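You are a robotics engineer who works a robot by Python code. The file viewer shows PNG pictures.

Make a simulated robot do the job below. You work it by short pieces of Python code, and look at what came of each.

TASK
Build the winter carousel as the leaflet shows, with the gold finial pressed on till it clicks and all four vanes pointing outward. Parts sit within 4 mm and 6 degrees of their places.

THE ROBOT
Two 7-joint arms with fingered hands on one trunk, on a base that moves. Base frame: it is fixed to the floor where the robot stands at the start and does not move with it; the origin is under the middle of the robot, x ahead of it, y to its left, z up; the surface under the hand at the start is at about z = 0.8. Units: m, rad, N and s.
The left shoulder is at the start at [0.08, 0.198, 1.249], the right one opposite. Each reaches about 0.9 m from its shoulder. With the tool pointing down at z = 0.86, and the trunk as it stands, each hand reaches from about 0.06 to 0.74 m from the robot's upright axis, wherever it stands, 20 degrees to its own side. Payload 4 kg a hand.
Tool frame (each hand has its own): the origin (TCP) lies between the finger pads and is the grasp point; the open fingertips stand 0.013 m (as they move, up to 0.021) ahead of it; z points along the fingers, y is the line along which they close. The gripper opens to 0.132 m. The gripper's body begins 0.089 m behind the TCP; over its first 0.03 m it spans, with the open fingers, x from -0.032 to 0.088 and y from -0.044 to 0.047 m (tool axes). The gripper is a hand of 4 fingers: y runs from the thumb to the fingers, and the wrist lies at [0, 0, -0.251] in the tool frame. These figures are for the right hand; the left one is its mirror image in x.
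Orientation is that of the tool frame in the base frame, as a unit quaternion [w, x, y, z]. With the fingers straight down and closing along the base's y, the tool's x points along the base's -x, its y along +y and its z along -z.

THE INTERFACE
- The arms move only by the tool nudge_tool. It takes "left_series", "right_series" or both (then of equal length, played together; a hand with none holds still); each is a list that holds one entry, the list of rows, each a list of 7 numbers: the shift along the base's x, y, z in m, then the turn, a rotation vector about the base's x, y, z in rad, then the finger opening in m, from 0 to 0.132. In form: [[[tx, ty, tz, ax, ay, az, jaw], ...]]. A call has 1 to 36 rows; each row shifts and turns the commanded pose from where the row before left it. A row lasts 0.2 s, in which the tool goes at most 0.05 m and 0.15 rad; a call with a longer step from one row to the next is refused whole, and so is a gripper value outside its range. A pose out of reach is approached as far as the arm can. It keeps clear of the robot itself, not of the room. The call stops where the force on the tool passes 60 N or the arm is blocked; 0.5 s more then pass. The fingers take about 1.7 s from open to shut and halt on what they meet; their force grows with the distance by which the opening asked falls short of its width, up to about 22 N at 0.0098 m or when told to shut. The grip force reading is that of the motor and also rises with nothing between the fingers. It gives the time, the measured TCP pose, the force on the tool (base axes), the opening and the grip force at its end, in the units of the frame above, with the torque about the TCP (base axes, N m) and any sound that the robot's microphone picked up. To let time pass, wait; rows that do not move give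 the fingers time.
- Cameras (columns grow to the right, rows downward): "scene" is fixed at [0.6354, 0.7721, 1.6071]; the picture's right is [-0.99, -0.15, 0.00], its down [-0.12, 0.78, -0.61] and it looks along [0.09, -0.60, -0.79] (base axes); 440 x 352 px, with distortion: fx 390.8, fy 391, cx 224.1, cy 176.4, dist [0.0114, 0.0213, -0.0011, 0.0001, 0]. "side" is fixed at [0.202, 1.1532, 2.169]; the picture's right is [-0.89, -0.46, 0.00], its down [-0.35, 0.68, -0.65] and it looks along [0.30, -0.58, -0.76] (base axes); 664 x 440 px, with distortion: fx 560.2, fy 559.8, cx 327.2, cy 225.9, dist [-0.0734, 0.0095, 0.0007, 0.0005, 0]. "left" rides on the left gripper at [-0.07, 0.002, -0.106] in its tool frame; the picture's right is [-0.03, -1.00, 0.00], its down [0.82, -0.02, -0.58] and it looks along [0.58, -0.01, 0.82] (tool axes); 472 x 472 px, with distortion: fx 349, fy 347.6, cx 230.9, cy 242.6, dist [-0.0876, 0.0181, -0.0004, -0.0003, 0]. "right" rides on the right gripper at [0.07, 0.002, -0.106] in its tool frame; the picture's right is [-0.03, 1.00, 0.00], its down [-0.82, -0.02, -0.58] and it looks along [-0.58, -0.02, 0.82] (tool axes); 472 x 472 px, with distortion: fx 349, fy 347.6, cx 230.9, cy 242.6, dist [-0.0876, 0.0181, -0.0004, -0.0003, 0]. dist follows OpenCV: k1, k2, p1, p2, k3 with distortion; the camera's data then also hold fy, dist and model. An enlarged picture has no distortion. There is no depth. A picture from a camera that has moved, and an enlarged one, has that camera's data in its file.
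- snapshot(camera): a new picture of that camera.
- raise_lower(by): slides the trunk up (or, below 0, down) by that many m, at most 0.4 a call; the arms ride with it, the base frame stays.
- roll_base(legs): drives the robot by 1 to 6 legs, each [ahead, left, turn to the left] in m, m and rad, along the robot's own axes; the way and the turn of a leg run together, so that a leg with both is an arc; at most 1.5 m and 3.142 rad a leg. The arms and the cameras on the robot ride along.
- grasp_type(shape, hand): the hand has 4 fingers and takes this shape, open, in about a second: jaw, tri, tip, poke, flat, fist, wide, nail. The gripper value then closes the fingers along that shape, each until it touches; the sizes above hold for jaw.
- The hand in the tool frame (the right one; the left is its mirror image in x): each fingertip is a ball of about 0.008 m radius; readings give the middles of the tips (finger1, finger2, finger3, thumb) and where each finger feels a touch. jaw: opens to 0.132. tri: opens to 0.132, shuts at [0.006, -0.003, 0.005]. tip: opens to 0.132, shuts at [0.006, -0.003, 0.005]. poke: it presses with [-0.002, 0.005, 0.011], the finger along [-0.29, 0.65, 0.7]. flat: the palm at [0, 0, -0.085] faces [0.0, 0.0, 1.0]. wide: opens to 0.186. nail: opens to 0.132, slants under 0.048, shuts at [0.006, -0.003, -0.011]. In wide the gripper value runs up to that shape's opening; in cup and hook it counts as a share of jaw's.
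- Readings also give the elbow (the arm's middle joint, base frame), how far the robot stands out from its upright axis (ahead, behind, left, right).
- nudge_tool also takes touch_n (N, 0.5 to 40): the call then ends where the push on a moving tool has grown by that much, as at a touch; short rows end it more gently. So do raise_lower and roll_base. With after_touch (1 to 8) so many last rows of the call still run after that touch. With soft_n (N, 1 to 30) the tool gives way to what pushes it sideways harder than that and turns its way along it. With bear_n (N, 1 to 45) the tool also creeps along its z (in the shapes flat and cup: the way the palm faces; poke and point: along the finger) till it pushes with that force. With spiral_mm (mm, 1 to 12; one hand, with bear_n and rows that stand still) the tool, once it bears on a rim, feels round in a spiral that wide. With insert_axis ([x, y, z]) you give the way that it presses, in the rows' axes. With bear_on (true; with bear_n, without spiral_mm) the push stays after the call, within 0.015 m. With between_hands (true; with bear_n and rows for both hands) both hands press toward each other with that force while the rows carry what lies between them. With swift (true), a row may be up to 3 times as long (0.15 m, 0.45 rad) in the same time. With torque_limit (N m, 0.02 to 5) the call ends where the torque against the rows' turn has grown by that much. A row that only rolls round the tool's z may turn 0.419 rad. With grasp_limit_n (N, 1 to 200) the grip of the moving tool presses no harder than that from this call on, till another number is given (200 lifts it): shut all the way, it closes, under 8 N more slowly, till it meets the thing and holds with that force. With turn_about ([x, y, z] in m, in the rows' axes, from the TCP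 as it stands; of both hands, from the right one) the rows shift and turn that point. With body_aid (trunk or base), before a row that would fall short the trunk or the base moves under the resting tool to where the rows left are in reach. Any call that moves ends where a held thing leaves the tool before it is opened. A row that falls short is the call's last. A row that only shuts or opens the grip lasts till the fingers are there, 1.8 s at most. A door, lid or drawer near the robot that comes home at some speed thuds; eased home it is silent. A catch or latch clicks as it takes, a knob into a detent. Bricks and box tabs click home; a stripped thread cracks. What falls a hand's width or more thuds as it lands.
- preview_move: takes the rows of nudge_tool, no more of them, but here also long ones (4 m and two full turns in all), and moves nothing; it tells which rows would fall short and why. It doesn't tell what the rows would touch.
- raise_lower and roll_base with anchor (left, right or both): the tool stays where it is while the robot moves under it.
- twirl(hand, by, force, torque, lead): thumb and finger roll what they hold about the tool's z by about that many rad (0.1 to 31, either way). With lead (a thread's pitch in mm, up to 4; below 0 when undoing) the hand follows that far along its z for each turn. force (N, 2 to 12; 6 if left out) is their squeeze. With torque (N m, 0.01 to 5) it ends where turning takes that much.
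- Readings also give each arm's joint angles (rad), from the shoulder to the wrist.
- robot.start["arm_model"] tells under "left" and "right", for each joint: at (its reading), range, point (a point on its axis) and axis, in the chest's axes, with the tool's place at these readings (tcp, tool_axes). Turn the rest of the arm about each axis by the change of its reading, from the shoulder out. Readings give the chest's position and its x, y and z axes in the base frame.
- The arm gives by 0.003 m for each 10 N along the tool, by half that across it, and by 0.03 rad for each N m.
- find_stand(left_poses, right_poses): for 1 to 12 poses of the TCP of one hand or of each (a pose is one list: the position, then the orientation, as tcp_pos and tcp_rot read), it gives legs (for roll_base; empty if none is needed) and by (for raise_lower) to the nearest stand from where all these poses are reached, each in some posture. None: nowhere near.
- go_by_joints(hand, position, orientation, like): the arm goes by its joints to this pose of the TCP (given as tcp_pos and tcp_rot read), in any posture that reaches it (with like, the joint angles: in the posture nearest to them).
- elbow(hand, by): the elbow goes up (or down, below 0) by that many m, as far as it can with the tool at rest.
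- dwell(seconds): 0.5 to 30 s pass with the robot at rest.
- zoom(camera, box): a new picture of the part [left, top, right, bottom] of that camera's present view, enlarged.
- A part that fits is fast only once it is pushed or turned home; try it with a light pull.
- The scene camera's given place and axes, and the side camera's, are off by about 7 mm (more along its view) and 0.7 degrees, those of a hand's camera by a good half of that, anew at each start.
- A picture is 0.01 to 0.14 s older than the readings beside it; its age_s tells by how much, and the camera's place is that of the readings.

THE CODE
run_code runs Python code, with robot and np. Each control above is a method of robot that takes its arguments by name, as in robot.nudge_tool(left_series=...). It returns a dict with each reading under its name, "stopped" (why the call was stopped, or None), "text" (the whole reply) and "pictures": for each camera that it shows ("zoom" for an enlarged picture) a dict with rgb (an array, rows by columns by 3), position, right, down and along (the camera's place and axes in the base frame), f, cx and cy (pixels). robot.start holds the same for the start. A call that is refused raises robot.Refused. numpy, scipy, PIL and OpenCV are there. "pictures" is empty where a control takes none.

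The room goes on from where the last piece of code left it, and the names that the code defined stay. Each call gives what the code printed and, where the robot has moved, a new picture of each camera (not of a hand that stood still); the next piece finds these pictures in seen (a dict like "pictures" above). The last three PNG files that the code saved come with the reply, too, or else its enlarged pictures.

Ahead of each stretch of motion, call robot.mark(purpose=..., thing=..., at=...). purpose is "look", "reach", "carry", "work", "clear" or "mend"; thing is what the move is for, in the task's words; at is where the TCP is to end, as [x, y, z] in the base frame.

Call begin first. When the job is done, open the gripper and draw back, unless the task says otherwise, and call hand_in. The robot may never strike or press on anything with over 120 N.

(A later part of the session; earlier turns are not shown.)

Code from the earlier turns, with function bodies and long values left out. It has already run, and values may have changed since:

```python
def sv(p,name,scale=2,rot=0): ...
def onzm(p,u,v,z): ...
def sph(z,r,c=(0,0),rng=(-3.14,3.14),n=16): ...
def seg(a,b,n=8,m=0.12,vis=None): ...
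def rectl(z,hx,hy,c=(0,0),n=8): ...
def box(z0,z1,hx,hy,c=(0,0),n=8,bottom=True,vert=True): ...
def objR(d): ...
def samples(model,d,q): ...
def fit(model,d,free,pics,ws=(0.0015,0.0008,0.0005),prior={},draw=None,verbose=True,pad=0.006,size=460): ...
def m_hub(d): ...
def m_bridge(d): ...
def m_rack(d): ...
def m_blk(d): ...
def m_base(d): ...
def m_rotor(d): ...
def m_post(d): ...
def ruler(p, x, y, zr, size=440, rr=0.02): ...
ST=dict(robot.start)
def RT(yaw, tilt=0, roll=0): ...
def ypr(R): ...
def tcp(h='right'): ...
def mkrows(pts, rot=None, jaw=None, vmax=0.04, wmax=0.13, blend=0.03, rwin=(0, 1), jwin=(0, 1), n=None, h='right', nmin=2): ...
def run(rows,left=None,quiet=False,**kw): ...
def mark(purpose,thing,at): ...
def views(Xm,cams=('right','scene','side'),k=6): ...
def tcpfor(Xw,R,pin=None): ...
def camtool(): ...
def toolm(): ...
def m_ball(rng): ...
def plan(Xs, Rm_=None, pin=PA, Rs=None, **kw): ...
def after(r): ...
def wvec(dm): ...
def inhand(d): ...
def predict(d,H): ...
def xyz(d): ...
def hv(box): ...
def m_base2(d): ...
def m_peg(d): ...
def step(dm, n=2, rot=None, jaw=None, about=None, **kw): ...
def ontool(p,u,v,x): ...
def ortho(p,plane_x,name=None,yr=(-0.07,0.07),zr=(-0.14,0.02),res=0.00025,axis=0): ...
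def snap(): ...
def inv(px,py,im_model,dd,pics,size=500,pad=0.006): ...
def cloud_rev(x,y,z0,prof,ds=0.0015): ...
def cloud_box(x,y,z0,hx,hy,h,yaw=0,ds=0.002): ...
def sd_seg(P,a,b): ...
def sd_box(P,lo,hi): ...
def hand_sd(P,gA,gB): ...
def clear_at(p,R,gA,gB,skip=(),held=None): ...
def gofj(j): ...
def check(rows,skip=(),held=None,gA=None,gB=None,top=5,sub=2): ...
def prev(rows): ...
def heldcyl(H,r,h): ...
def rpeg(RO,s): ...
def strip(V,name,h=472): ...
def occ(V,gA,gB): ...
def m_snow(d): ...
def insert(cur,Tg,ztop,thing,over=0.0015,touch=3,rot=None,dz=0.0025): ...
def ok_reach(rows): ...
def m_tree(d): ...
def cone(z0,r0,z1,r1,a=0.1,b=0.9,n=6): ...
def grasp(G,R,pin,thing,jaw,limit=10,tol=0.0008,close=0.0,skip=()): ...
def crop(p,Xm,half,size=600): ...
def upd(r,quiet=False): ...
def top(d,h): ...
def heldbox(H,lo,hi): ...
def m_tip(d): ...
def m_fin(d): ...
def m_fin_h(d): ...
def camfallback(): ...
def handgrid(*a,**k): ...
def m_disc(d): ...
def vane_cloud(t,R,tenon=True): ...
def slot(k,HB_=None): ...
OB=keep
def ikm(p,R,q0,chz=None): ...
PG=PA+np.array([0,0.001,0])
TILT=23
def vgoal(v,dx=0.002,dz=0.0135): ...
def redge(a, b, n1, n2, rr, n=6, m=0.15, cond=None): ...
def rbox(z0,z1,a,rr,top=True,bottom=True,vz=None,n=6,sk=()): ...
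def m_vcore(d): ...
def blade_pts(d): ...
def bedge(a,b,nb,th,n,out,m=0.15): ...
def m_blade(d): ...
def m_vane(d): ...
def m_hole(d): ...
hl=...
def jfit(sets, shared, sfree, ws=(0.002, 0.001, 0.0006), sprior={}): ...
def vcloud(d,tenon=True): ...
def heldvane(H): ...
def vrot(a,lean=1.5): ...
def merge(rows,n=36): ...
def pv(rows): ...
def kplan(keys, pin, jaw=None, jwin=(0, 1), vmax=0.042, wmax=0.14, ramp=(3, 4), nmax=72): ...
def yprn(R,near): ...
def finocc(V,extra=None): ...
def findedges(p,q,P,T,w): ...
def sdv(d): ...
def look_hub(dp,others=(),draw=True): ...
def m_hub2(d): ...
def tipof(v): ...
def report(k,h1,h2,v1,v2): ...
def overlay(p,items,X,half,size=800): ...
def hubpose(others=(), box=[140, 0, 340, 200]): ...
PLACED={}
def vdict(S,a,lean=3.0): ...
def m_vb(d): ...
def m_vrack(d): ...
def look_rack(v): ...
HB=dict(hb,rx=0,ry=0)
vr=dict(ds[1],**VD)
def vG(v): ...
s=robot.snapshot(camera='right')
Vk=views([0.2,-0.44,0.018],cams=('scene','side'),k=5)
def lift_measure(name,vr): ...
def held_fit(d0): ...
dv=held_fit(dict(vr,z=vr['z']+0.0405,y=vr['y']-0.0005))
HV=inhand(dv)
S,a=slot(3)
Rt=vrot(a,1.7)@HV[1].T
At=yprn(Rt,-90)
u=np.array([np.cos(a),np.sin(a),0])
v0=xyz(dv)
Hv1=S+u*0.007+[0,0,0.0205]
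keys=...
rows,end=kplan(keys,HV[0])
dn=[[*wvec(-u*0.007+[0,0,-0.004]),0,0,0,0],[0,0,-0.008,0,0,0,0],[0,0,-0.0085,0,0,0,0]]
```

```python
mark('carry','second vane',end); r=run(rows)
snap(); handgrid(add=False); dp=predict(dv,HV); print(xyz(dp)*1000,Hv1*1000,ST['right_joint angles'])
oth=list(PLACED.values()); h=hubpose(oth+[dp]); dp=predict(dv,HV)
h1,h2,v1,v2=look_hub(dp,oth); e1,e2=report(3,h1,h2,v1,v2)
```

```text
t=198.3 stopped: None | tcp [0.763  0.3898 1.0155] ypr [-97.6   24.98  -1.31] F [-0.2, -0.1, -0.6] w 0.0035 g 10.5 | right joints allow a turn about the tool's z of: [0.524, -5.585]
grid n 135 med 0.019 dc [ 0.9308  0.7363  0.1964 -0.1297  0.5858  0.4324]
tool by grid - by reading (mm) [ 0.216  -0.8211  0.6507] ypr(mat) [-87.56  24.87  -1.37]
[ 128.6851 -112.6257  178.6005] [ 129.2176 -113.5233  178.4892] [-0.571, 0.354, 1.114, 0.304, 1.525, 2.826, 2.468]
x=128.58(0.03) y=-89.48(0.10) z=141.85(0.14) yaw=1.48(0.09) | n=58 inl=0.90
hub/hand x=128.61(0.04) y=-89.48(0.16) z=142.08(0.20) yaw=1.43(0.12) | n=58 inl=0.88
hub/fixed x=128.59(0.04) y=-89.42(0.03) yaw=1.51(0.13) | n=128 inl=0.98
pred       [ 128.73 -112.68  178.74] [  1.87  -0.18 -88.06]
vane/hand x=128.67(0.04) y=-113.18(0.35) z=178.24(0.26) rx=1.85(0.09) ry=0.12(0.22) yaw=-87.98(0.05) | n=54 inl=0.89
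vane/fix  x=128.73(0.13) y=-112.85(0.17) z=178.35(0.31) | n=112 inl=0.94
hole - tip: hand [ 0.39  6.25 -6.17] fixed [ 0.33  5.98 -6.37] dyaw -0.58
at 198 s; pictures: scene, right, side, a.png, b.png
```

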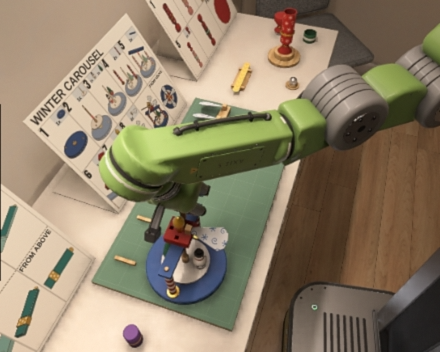

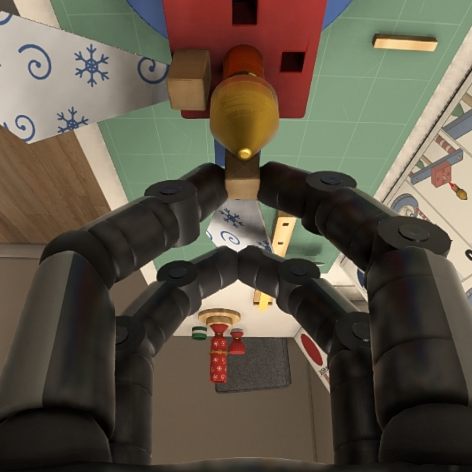

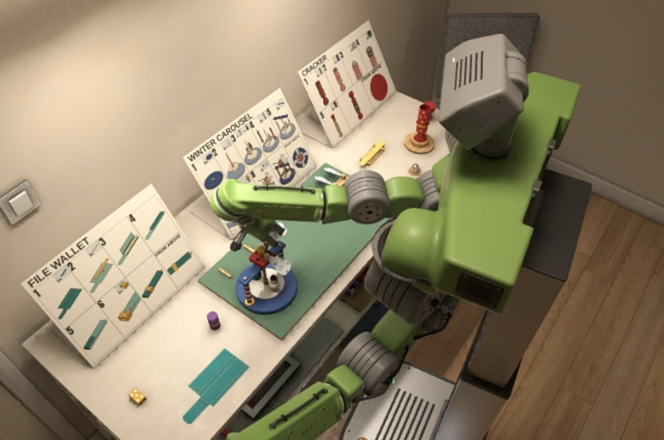

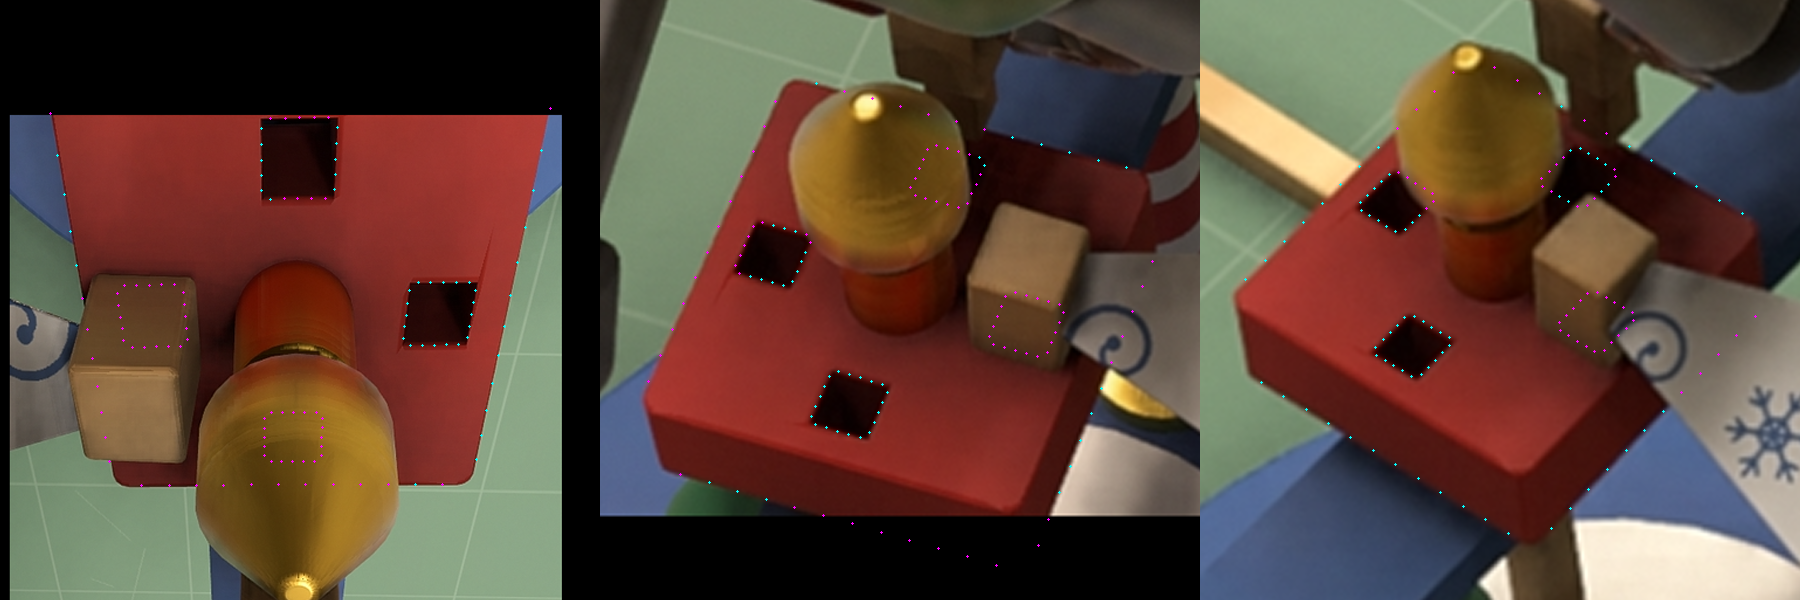

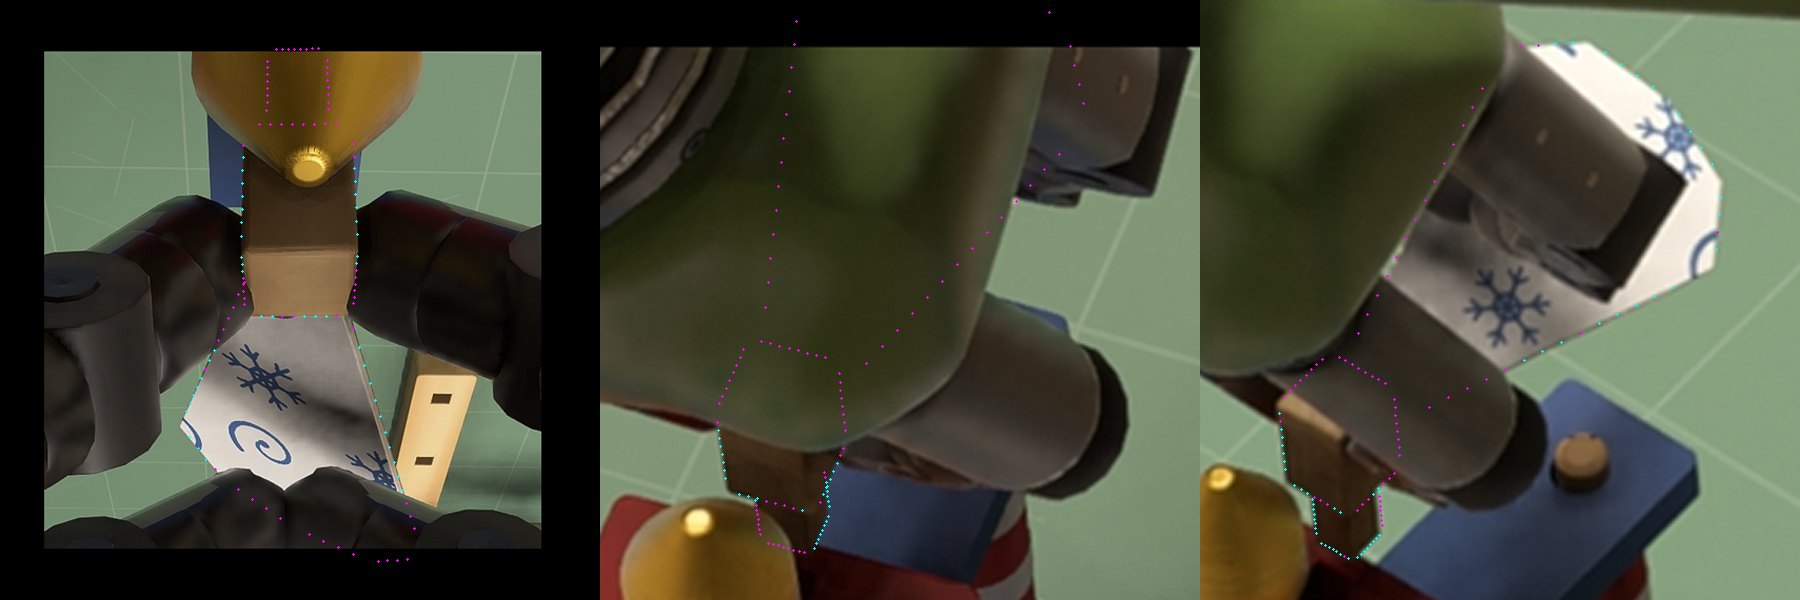

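```python
def approach(k,name,e,rot,about):
    global dp,h1,h2,v1,v2,e1,e2
    e=np.array(e); rot=np.radians(rot)
    rows=step(e*0.6,1,rot=rot*0.6,about=about)+step(e*0.4,1,rot=rot*0.4,about=about)
    mark('carry',name,tcp()[0]+wvec(e)); r=run(rows,touch_n=3)
    measure(k)
def measure(k):
    global dp,h1,h2,v1,v2,e1,e2
    snap(); handgrid(add=False); dp=predict(dv,HV); oth=list(PLACED.values()); hubpose(oth+[dp]); dp=predict(dv,HV)
    h1,h2,v1,v2=look_hub(dp,oth); e1,e2=report(k,h1,h2,v1,v2); print('hole - tip by the grip',((slot(k,h1)[0]-tipof(dp))*1000).round(2),ST['right_joint angles'])
approach(3,'second vane',[0.00036,0.0058,-0.0043],[0,0,-0.5],tipof(v1))
```

```text
t=199.2 stopped: None | tcp [0.7639 0.3943 1.0114] ypr [-97.95  24.98  -1.23] F [0.4, 0.4, 0.6] w 0.0035 g 10.2 | right joints allow a turn about the tool's z of: [0.524, -5.76]
grid n 116 med 0.021 dc [ 0.218   0.8673  0.0965 -1.0896  1.3449 -1.4521]
tool by grid - by reading (mm) [0.3439 0.1057 0.528 ] ypr(mat) [-88.03  24.98  -1.43]
x=128.64(0.02) y=-89.49(0.07) z=141.79(0.11) yaw=1.49(0.08) | n=65 inl=0.86
hub/hand x=128.62(0.02) y=-89.55(0.07) z=142.01(0.10) yaw=1.47(0.07) | n=65 inl=0.92
hub/fixed x=128.55(0.04) y=-89.37(0.03) yaw=1.51(0.12) | n=130 inl=0.99
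pred       [ 129.05 -107.21  174.54] [  1.76  -0.14 -88.56]
vane/hand x=129.05(0.09) y=-107.85(0.52) z=173.95(0.39) rx=1.70(0.10) ry=0.03(0.33) yaw=-88.55(0.07) | n=45 inl=0.82
vane/fix  x=128.90(0.14) y=-107.22(0.19) z=173.98(0.32) | n=73 inl=0.92
hole - tip: hand [ 0.02  0.89 -1.94] fixed [ 0.1   0.44 -1.99] dyaw 0.02
hole - tip by the grip [-0.02  0.23 -2.54] [-0.578, 0.382, 1.065, 0.318, 1.532, 2.824, 2.487]
at 199 s; pictures: scene, right, side, a.png, b.png
```

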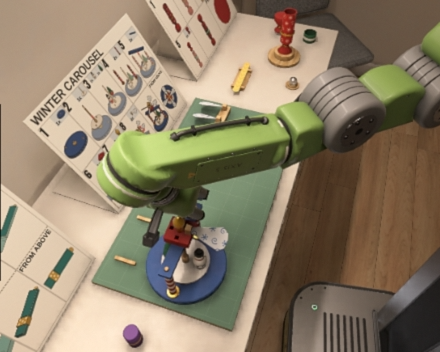

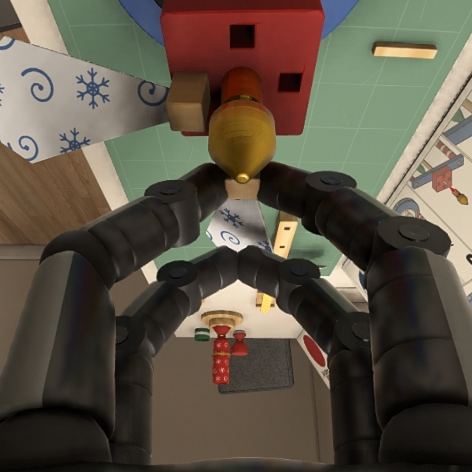

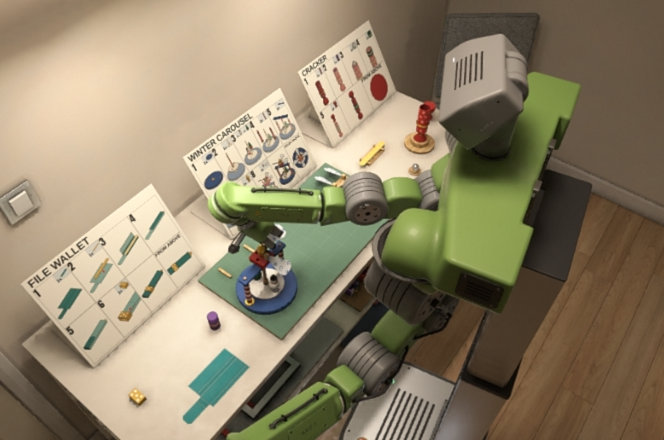

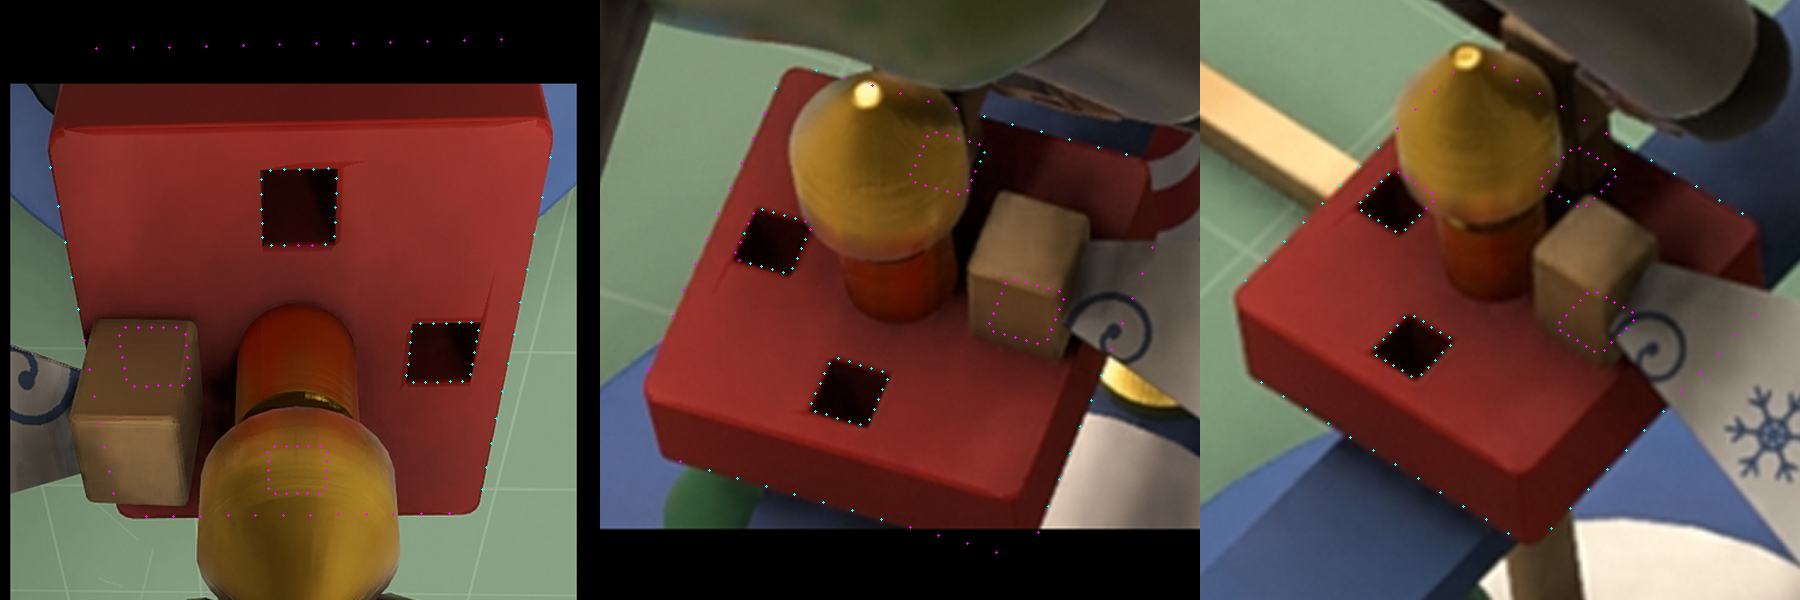

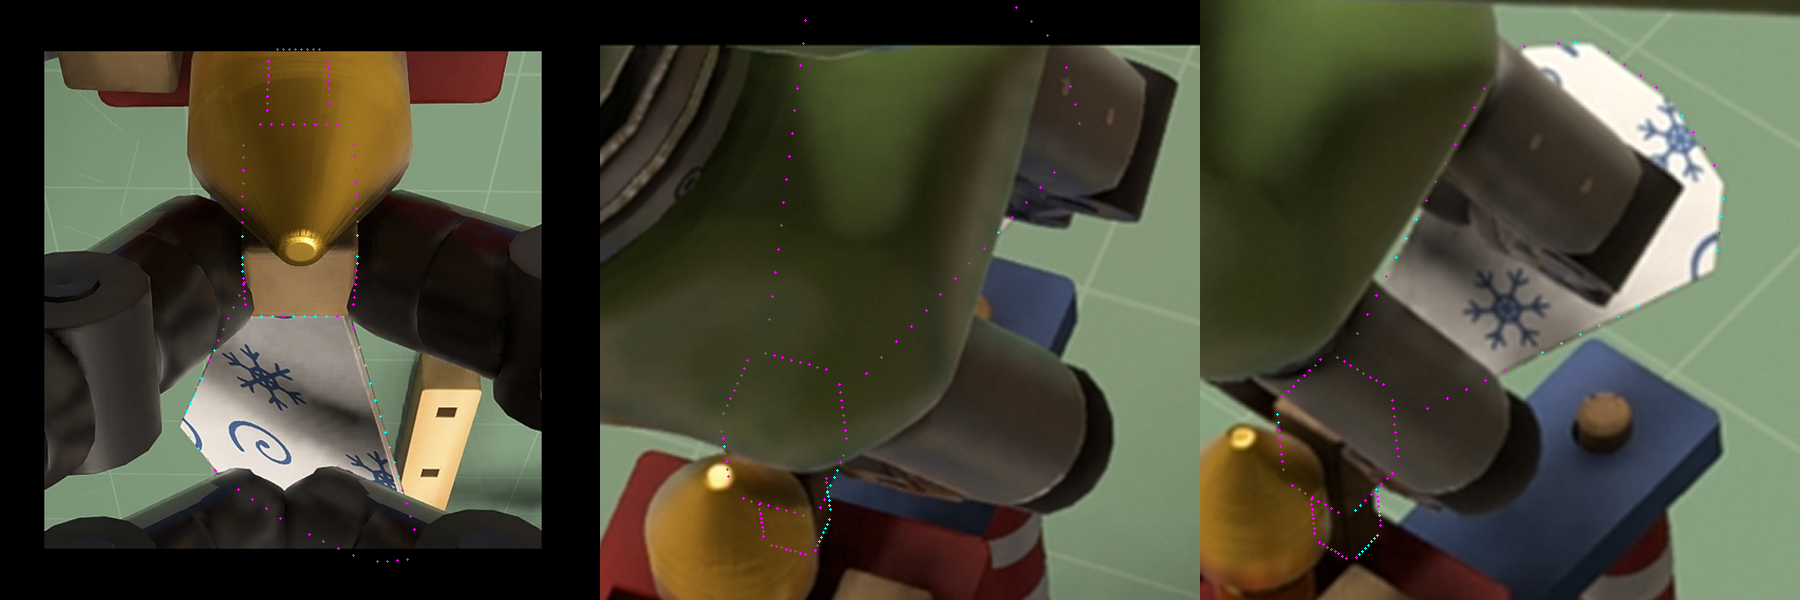

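```python
def lower(k,name,e,over=0.0008):
    S,a=slot(k); u=np.array([np.cos(a),np.sin(a),0]); e=np.array(e)
    rows=step([e[0],e[1],e[2]*0.45],1)+step([0,0,e[2]*0.55],1)+step(-u*0.0003+[0,0,-0.014-over],6)
    mark('carry',name,tcp()[0]+wvec(e+[0,0,-0.014])); r=run(rows,touch_n=2.5); measure(k)
lower(3,'second vane',[0,0.00025,-0.0023])
```

```text
t=201.1 stopped: None | tcp [0.7662 0.3947 0.995 ] ypr [-98.44  24.99  -1.29] F [-0.2, -0.2, 2.2] w 0.0035 g 10.2 | right joints allow a turn about the tool's z of: [0.524, -5.76]
grid n 100 med 0.017 dc [-0.0044  0.8114  0.4866  0.2981 -1.3141 -0.6948]
tool by grid - by reading (mm) [-1.0656 -0.0383 -0.0177] ypr(mat) [-88.53  24.98  -1.43]
x=128.78(0.03) y=-89.41(0.08) z=142.66(0.11) yaw=2.30(0.10) | n=73 inl=0.90
hub/hand x=128.62(0.03) y=-89.53(0.07) z=142.03(0.11) yaw=2.31(0.11) | n=73 inl=0.89
hub/fixed x=128.97(0.06) y=-89.83(0.07) yaw=2.06(0.19) | n=108 inl=0.88
pred       [ 129.86 -106.66  156.72] [  1.76  -0.15 -89.06]
vane/hand x=130.05(0.18) y=-106.67(0.28) z=156.72(0.27) rx=2.26(0.35) ry=-0.12(0.33) yaw=-89.04(0.19) | n=22 inl=0.95
vane/fix  x=129.33(0.19) y=-105.57(0.27) z=158.89(0.44) | n=43 inl=0.84
hole - tip: hand [-0.77 -0.39 15.3 ] fixed [ 0.22 -1.79 13.08] dyaw 1.35
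hole - tip by the grip [-0.59 -0.28 15.3 ] [-0.576, 0.389, 0.972, 0.391, 1.559, 2.798, 2.524]
at 201 s; pictures: scene, right, side, a.png, b.png
```

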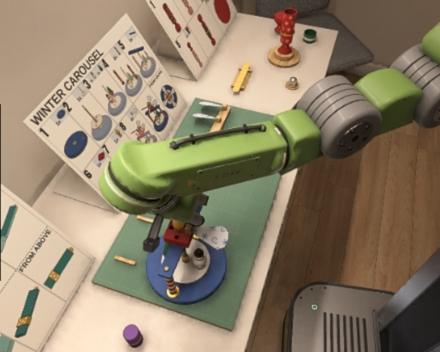

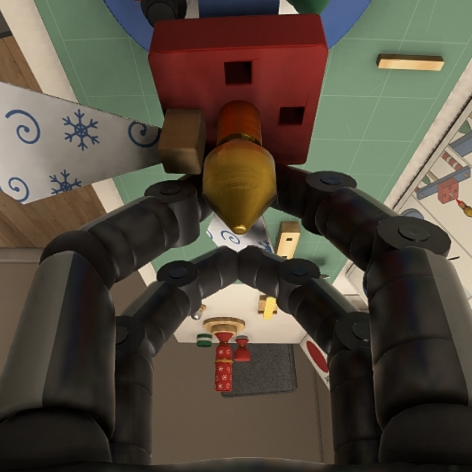

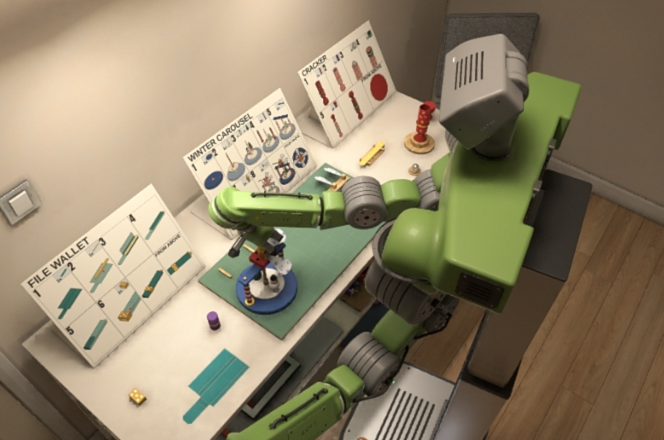

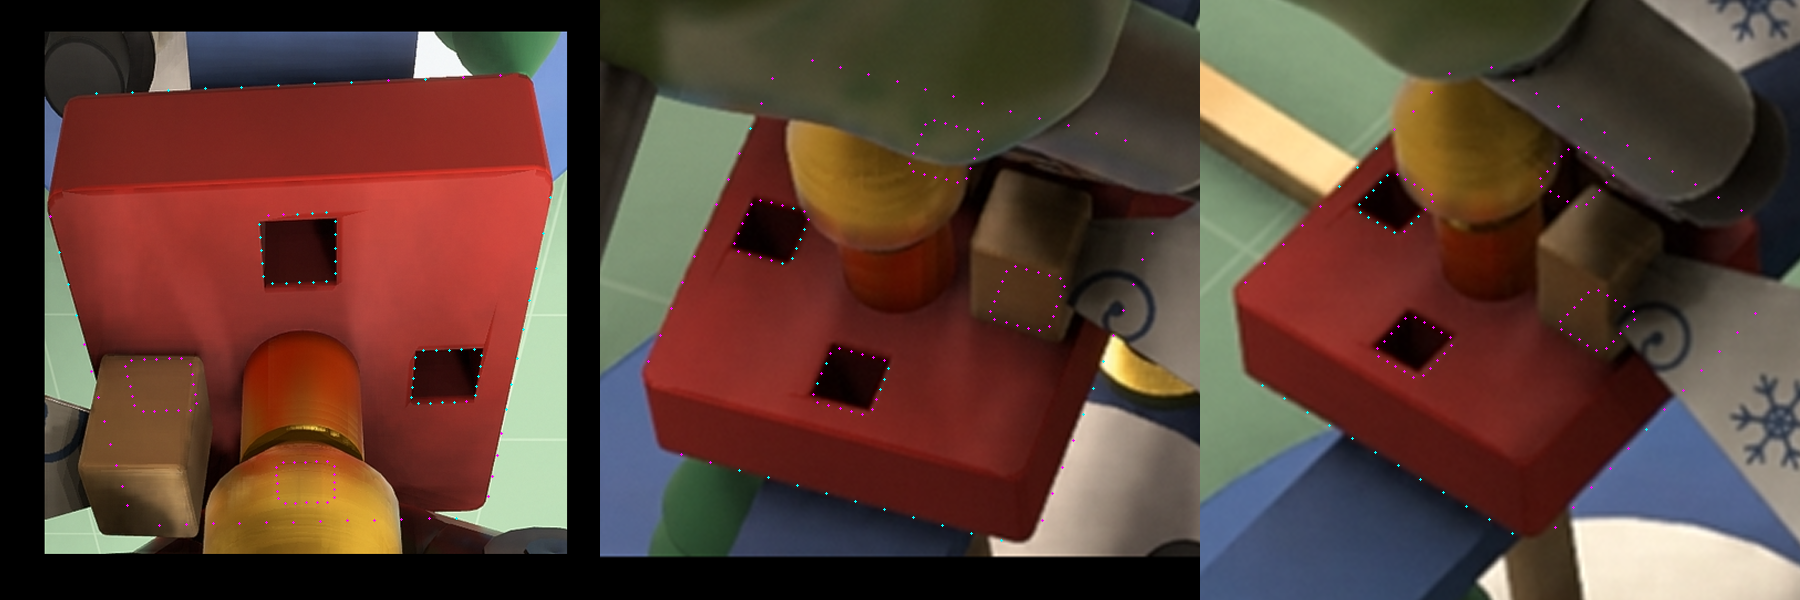

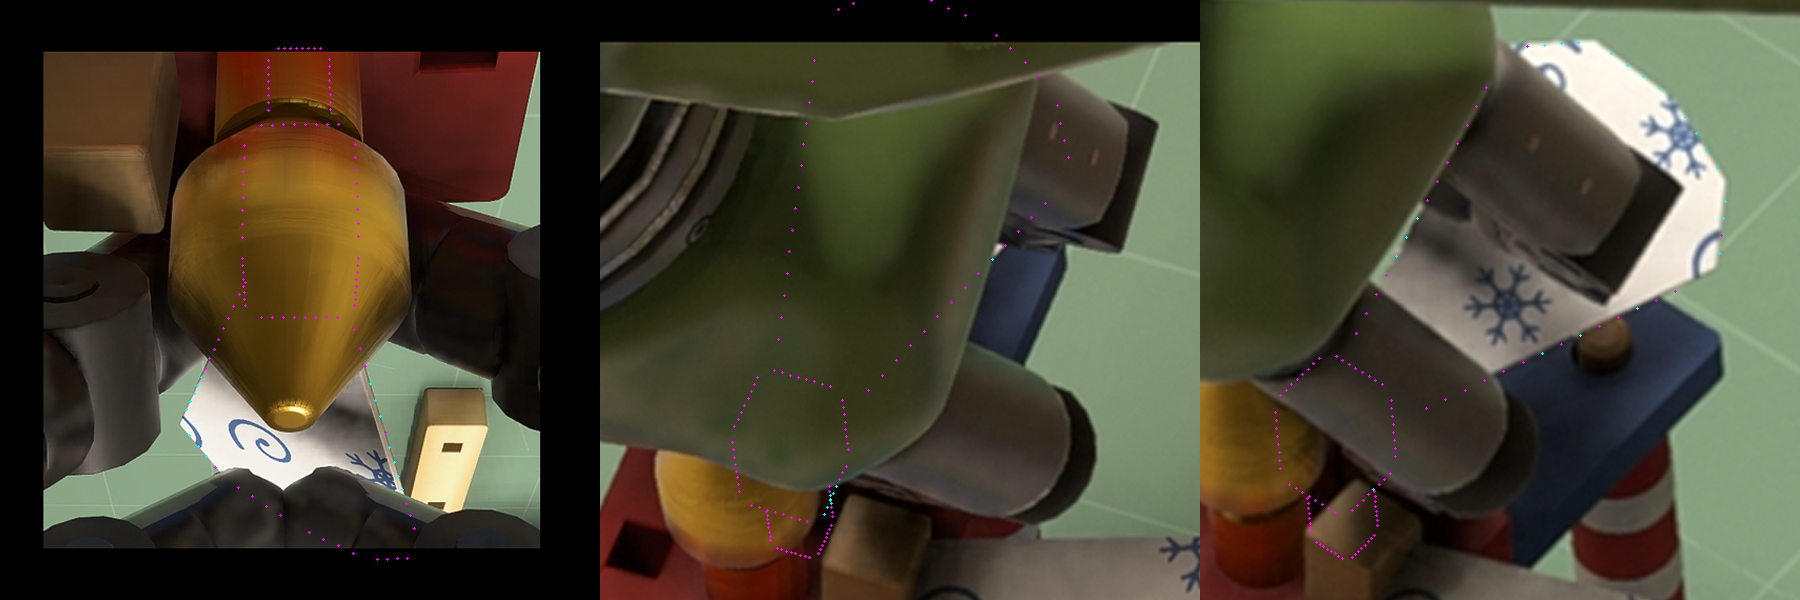

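```python
def release(k,name):
    global HB
    mark('clear',name,tcp()[0]); r=run([[0,0,0,0,0,0,0.026]])
    snap(); handgrid(add=False); S,a=slot(k); PLACED[k]=vdict(S,a)
    h=hubpose(list(PLACED.values())); HB=dict(HB,yaw=h['yaw']); setplaced()
def setplaced():
    for k in PLACED:
        S,a=slot(k); PLACED[k]=vdict(S+0.0005*np.array([np.cos(a),np.sin(a),0.8]),a,3.5); OB['pv%d'%k]=vcloud(PLACED[k],False)
release(3,'second vane')
pm,Rm=toolm(); a0=pm+Rm@PG; A0=yprn(Rm,-90); print(a0*1000,A0)
RV={i:vdict([0.2009,y,0.0184],0,3.8) for i,y in((2,-0.5156),(3,-0.5675))}
G=vG(RV[2]); Ag=(0.1,23,0)
keys=[(a0+[0,-0.002,0.018],A0),(a0+[0.001,-0.022,0.040],A0+[2,-1,1]),([0.14,-0.23,0.215],(-68,22,0)),([0.17,-0.38,0.185],(-30,20,0)),(G+[-0.012,0.012,0.085],(-3,22,0)),(G+[-0.006,0,0.036],Ag)]
rows,end=kplan(keys,PG,jaw=0.026,ramp=(4,4)); check(rows,top=8); pv(rows)
F=views(xyz(PLACED[3])+[0,-0.01,0.005],cams=('scene','side')); occ(F,0.0187,0.0187)
v=fit(m_vrack,PLACED[3],[],finocc(F),ws=(0.0008,),draw='a',size=700)
```

```text
t=202.6 stopped: None | tcp [0.7656 0.3955 0.9931] ypr [-98.34  25.09  -1.39] F [0.6, 0.5, -0.2] w 0.0246 g 0.1 | right joints allow a turn about the tool's z of: [0.524, -5.76]
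grid n 142 med 0.031 dc [ 0.9657 -0.1985  0.6355  1.3064  0.6979 -0.1883]
tool by grid - by reading (mm) [-0.5584 -0.7269  0.828 ] ypr(mat) [-88.5   25.03  -1.48]
x=128.09(0.03) y=-89.25(0.08) z=142.85(0.13) yaw=2.17(0.08) | n=74 inl=0.78
[ 129.1307 -110.823   168.0572] [-88.5022  25.0325  -1.4755]
rows 17 clearance: [('pv2-A', np.float64(3.7), 1), ('pv3-A', np.float64(3.8), 1), ('pv3-B', np.float64(5.1), 1), ('hub-A', np.float64(5.6), 1), ('fin-A', np.float64(10.0), 1), ('rotor-A', np.float64(17.1), 1), ('vane2-A', np.float64(26.2), 17), ('hub-B', np.float64(33.0), 1)]
17 every row is in reach
at 203 s; pictures: scene, right, side, a.png
```

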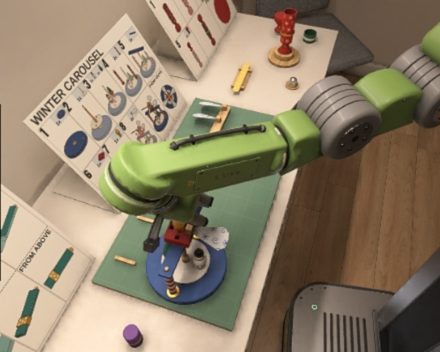

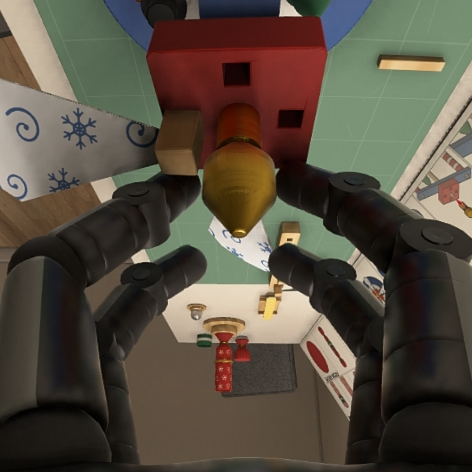

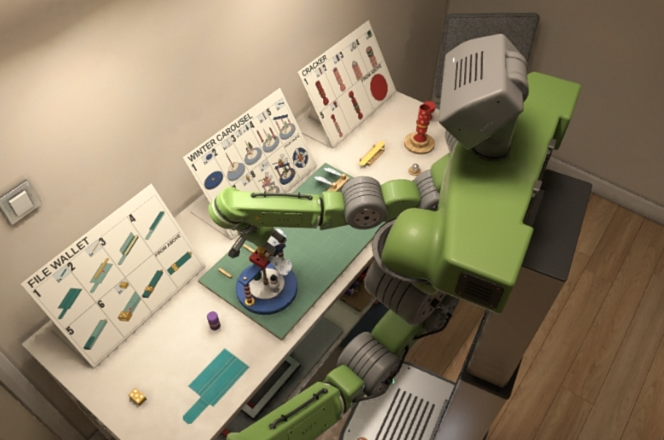

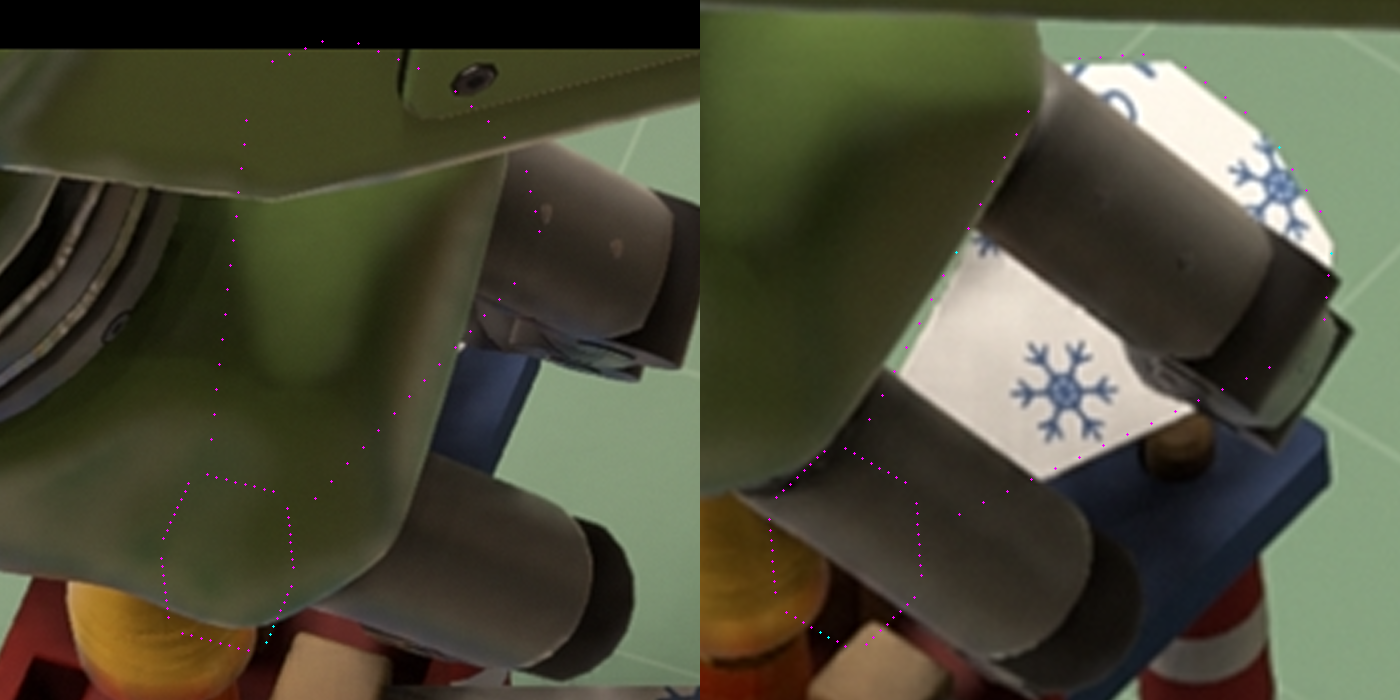

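```python
mark('reach','third vane',end); r=run(rows)
snap(); handgrid(add=False); pm,Rm=toolm(); print((pm+Rm@PG)*1000,ypr(Rm),ST['right_joint angles'])
vr=look_rack(RV[2])
def survey(ctr=(0,0),k=4):
    F=views(xyz(HB)+[ctr[0],ctr[1],0.02],cams=('scene','side'),k=k); finocc(F,[sdv(p) for p in PLACED.values()])
    hb=fit(m_hub2,HB,['x','y','yaw','rx','ry'],F,ws=(0.0012,0.0006)); out={}
    for kk in PLACED:
        finocc(F,[sdv(p) for j,p in PLACED.items() if j!=kk]); print(kk,end=' ')
        out[kk]=fit(m_vrack,PLACED[kk],['x','y','z','rx','ry','yaw'],F,ws=(0.0015,0.0008),prior={'x':0.0005,'y':0.0005,'z':0.001})
    sv(np.hstack([overlay(p,[(m_vrack,o,(0,255,255)) for o in out.values()],xyz(HB)+[0,0,0.02],0.1,900) for p in F]),'b',1)
    return hb,out
hb,out=survey()
```

```text
t=206.5 stopped: None | tcp [ 0.7803 -0.0059  0.8934] ypr [-9.6  23.05 -0.03] F [0.3, -0.3, 0.0] w 0.0245 g 0.1 | right joints allow a turn about the tool's z of: [2.269, -3.665]
grid n 24 med 0.017 dc [ 1.1109 -0.7406  0.4429 -0.9681  1.6512 -0.9939]
tool by grid - by reading (mm) [0.0226 0.2968 0.1952] ypr(mat) [ 0.26 22.99 -0.15]
[ 197.5382 -516.2838   69.1043] [ 0.26 22.99 -0.15] [0.499, -0.337, 1.168, 0.915, 2.784, 1.628, 0.752]
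x=200.70(0.05) y=-515.52(0.03) z=18.60(0.06) rx=0.09(0.10) ry=4.09(0.05) yaw=-0.08(0.04) | n=258 inl=0.93
x=128.72(0.09) y=-89.51(0.09) yaw=2.45(0.18) rx=1.28(0.32) ry=-1.14(0.35) | n=143 inl=1.00
2 x=110.57(0.10) y=-90.21(0.16) z=159.02(0.29) rx=3.25(0.57) ry=-5.02(0.28) yaw=182.47(0.16) | n=190 inl=0.88
3 x=129.23(0.12) y=-106.87(0.16) z=158.69(0.29) rx=5.31(0.15) ry=-1.35(0.34) yaw=272.23(0.09) | n=147 inl=0.98
at 206 s; pictures: scene, right, side, a.png, b.png
```

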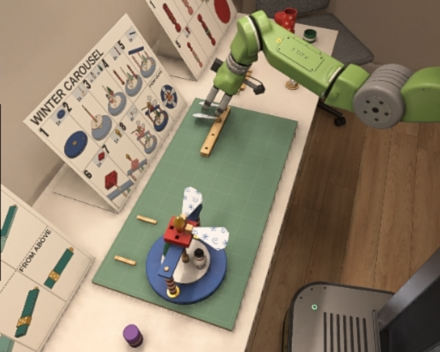

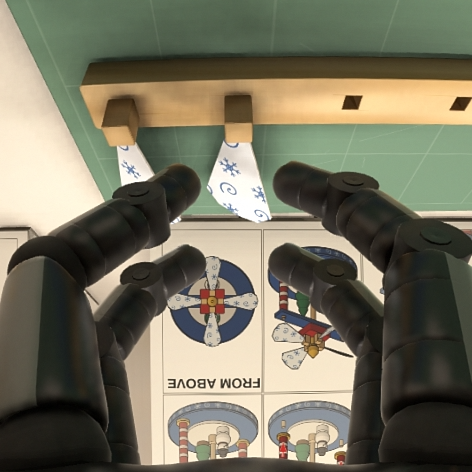

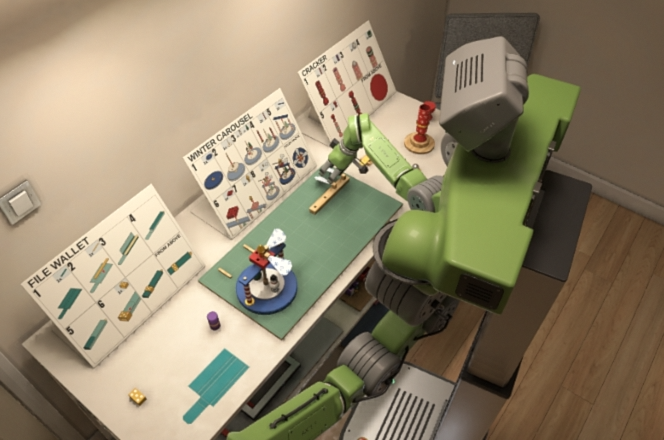

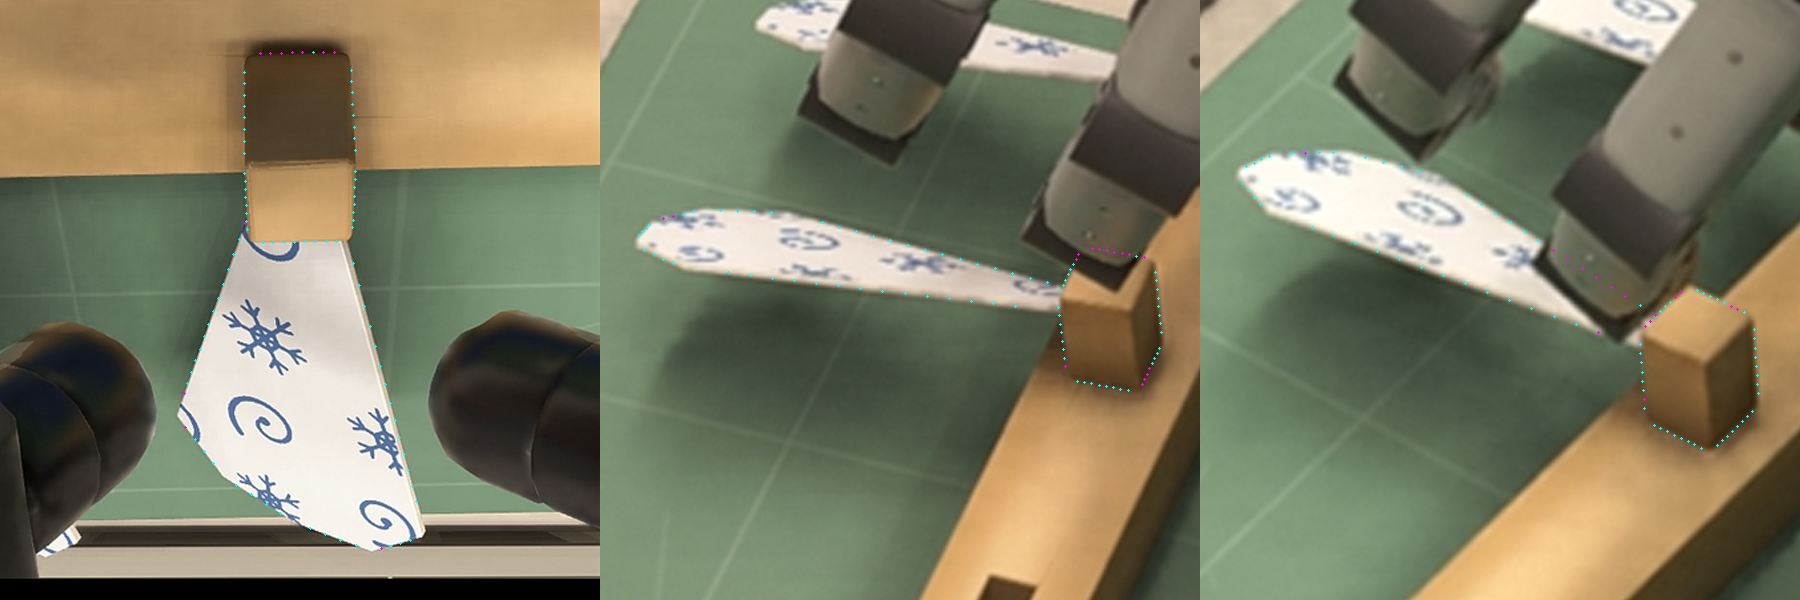

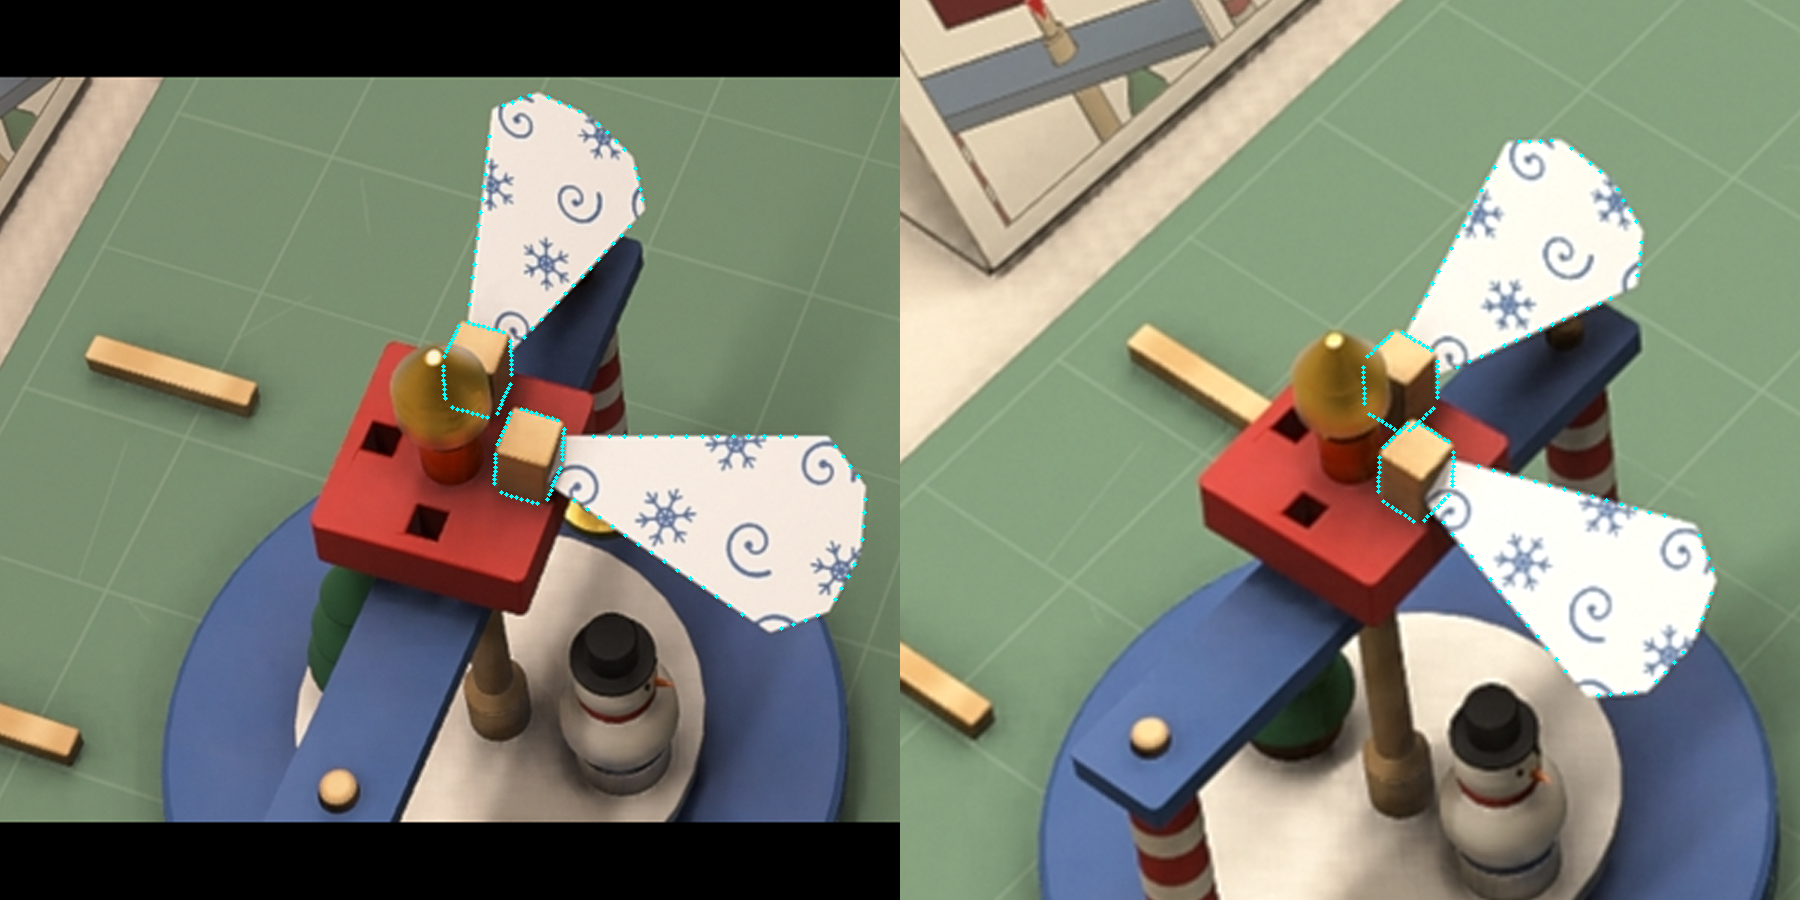

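```python
HB=dict(hb)
def slot(k,HB_=None):
    h=HB if HB_ is None else HB_; a=k*np.pi/2; return xyz(h)+objR(h)@[0.017*np.cos(a),0.017*np.sin(a),0.016],h['yaw']+a
for k in out: PLACED[k]=out[k]; OB['pv%d'%k]=vcloud(out[k],False)
def grasp_vane(vr,name):
    G=vG(vr); rows,end=plan([G],RT(0.0,TILT),pin=PG,jaw=0.026,vmax=0.015); check(rows,top=3)
    if not pv(rows): return False
    mark('reach',name,end); run(rows); snap(); handgrid(add=False)
    V=[hv([190,110,290,260])]; occ(V,0.0187,0.0187)
    v=fit(m_vrack,vr,['x','y','z'],V,ws=(0.003,0.0015,0.0007,0.0004),prior={'x':0.0007,'z':0.0007},draw='b',size=600)
    pm,Rm=toolm(); e=pm+Rm@PG-vG(v); print('pinch - target',e*1000)
    if np.abs(e).max()>0.0012: return False
    r=run([[0,0,0,0,0,0,0]],grasp_limit_n=10)
    if r['right_gripper_force']<7: upd(robot.dwell(seconds=0.5))
    print(ST['right_fingertips'],ST['right_touch']); return True
ok=grasp_vane(vr,'third vane')
```

```text
rows 4 clearance: [('vane2-A', np.float64(3.9), 4), ('vane2-B', np.float64(5.2), 4), ('rack-A', np.float64(6.0), 4)]
4 every row is in reach
t=207.7 stopped: None | tcp [ 0.7864 -0.0078  0.8563] ypr [-9.72 23.05 -0.01] F [1.0, 0.4, 1.5] w 0.0245 g 0.0 | right joints allow a turn about the tool's z of: [2.269, -3.84]
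grid n 11 med 0.022 dc [ 0.5158  0.93    0.2428  0.3635  0.9679 -0.688 ]
tool by grid - by reading (mm) [0.4399 1.8687 1.4094] ypr(mat) [ 0.24 22.99 -0.13]
x=201.54(0.13) y=-515.60(0.02) z=18.03(0.12) | n=83 inl=0.88
pinch - target [-0.5332  0.0862  1.4859]
at 208 s; pictures: scene, right, side, b.png
```

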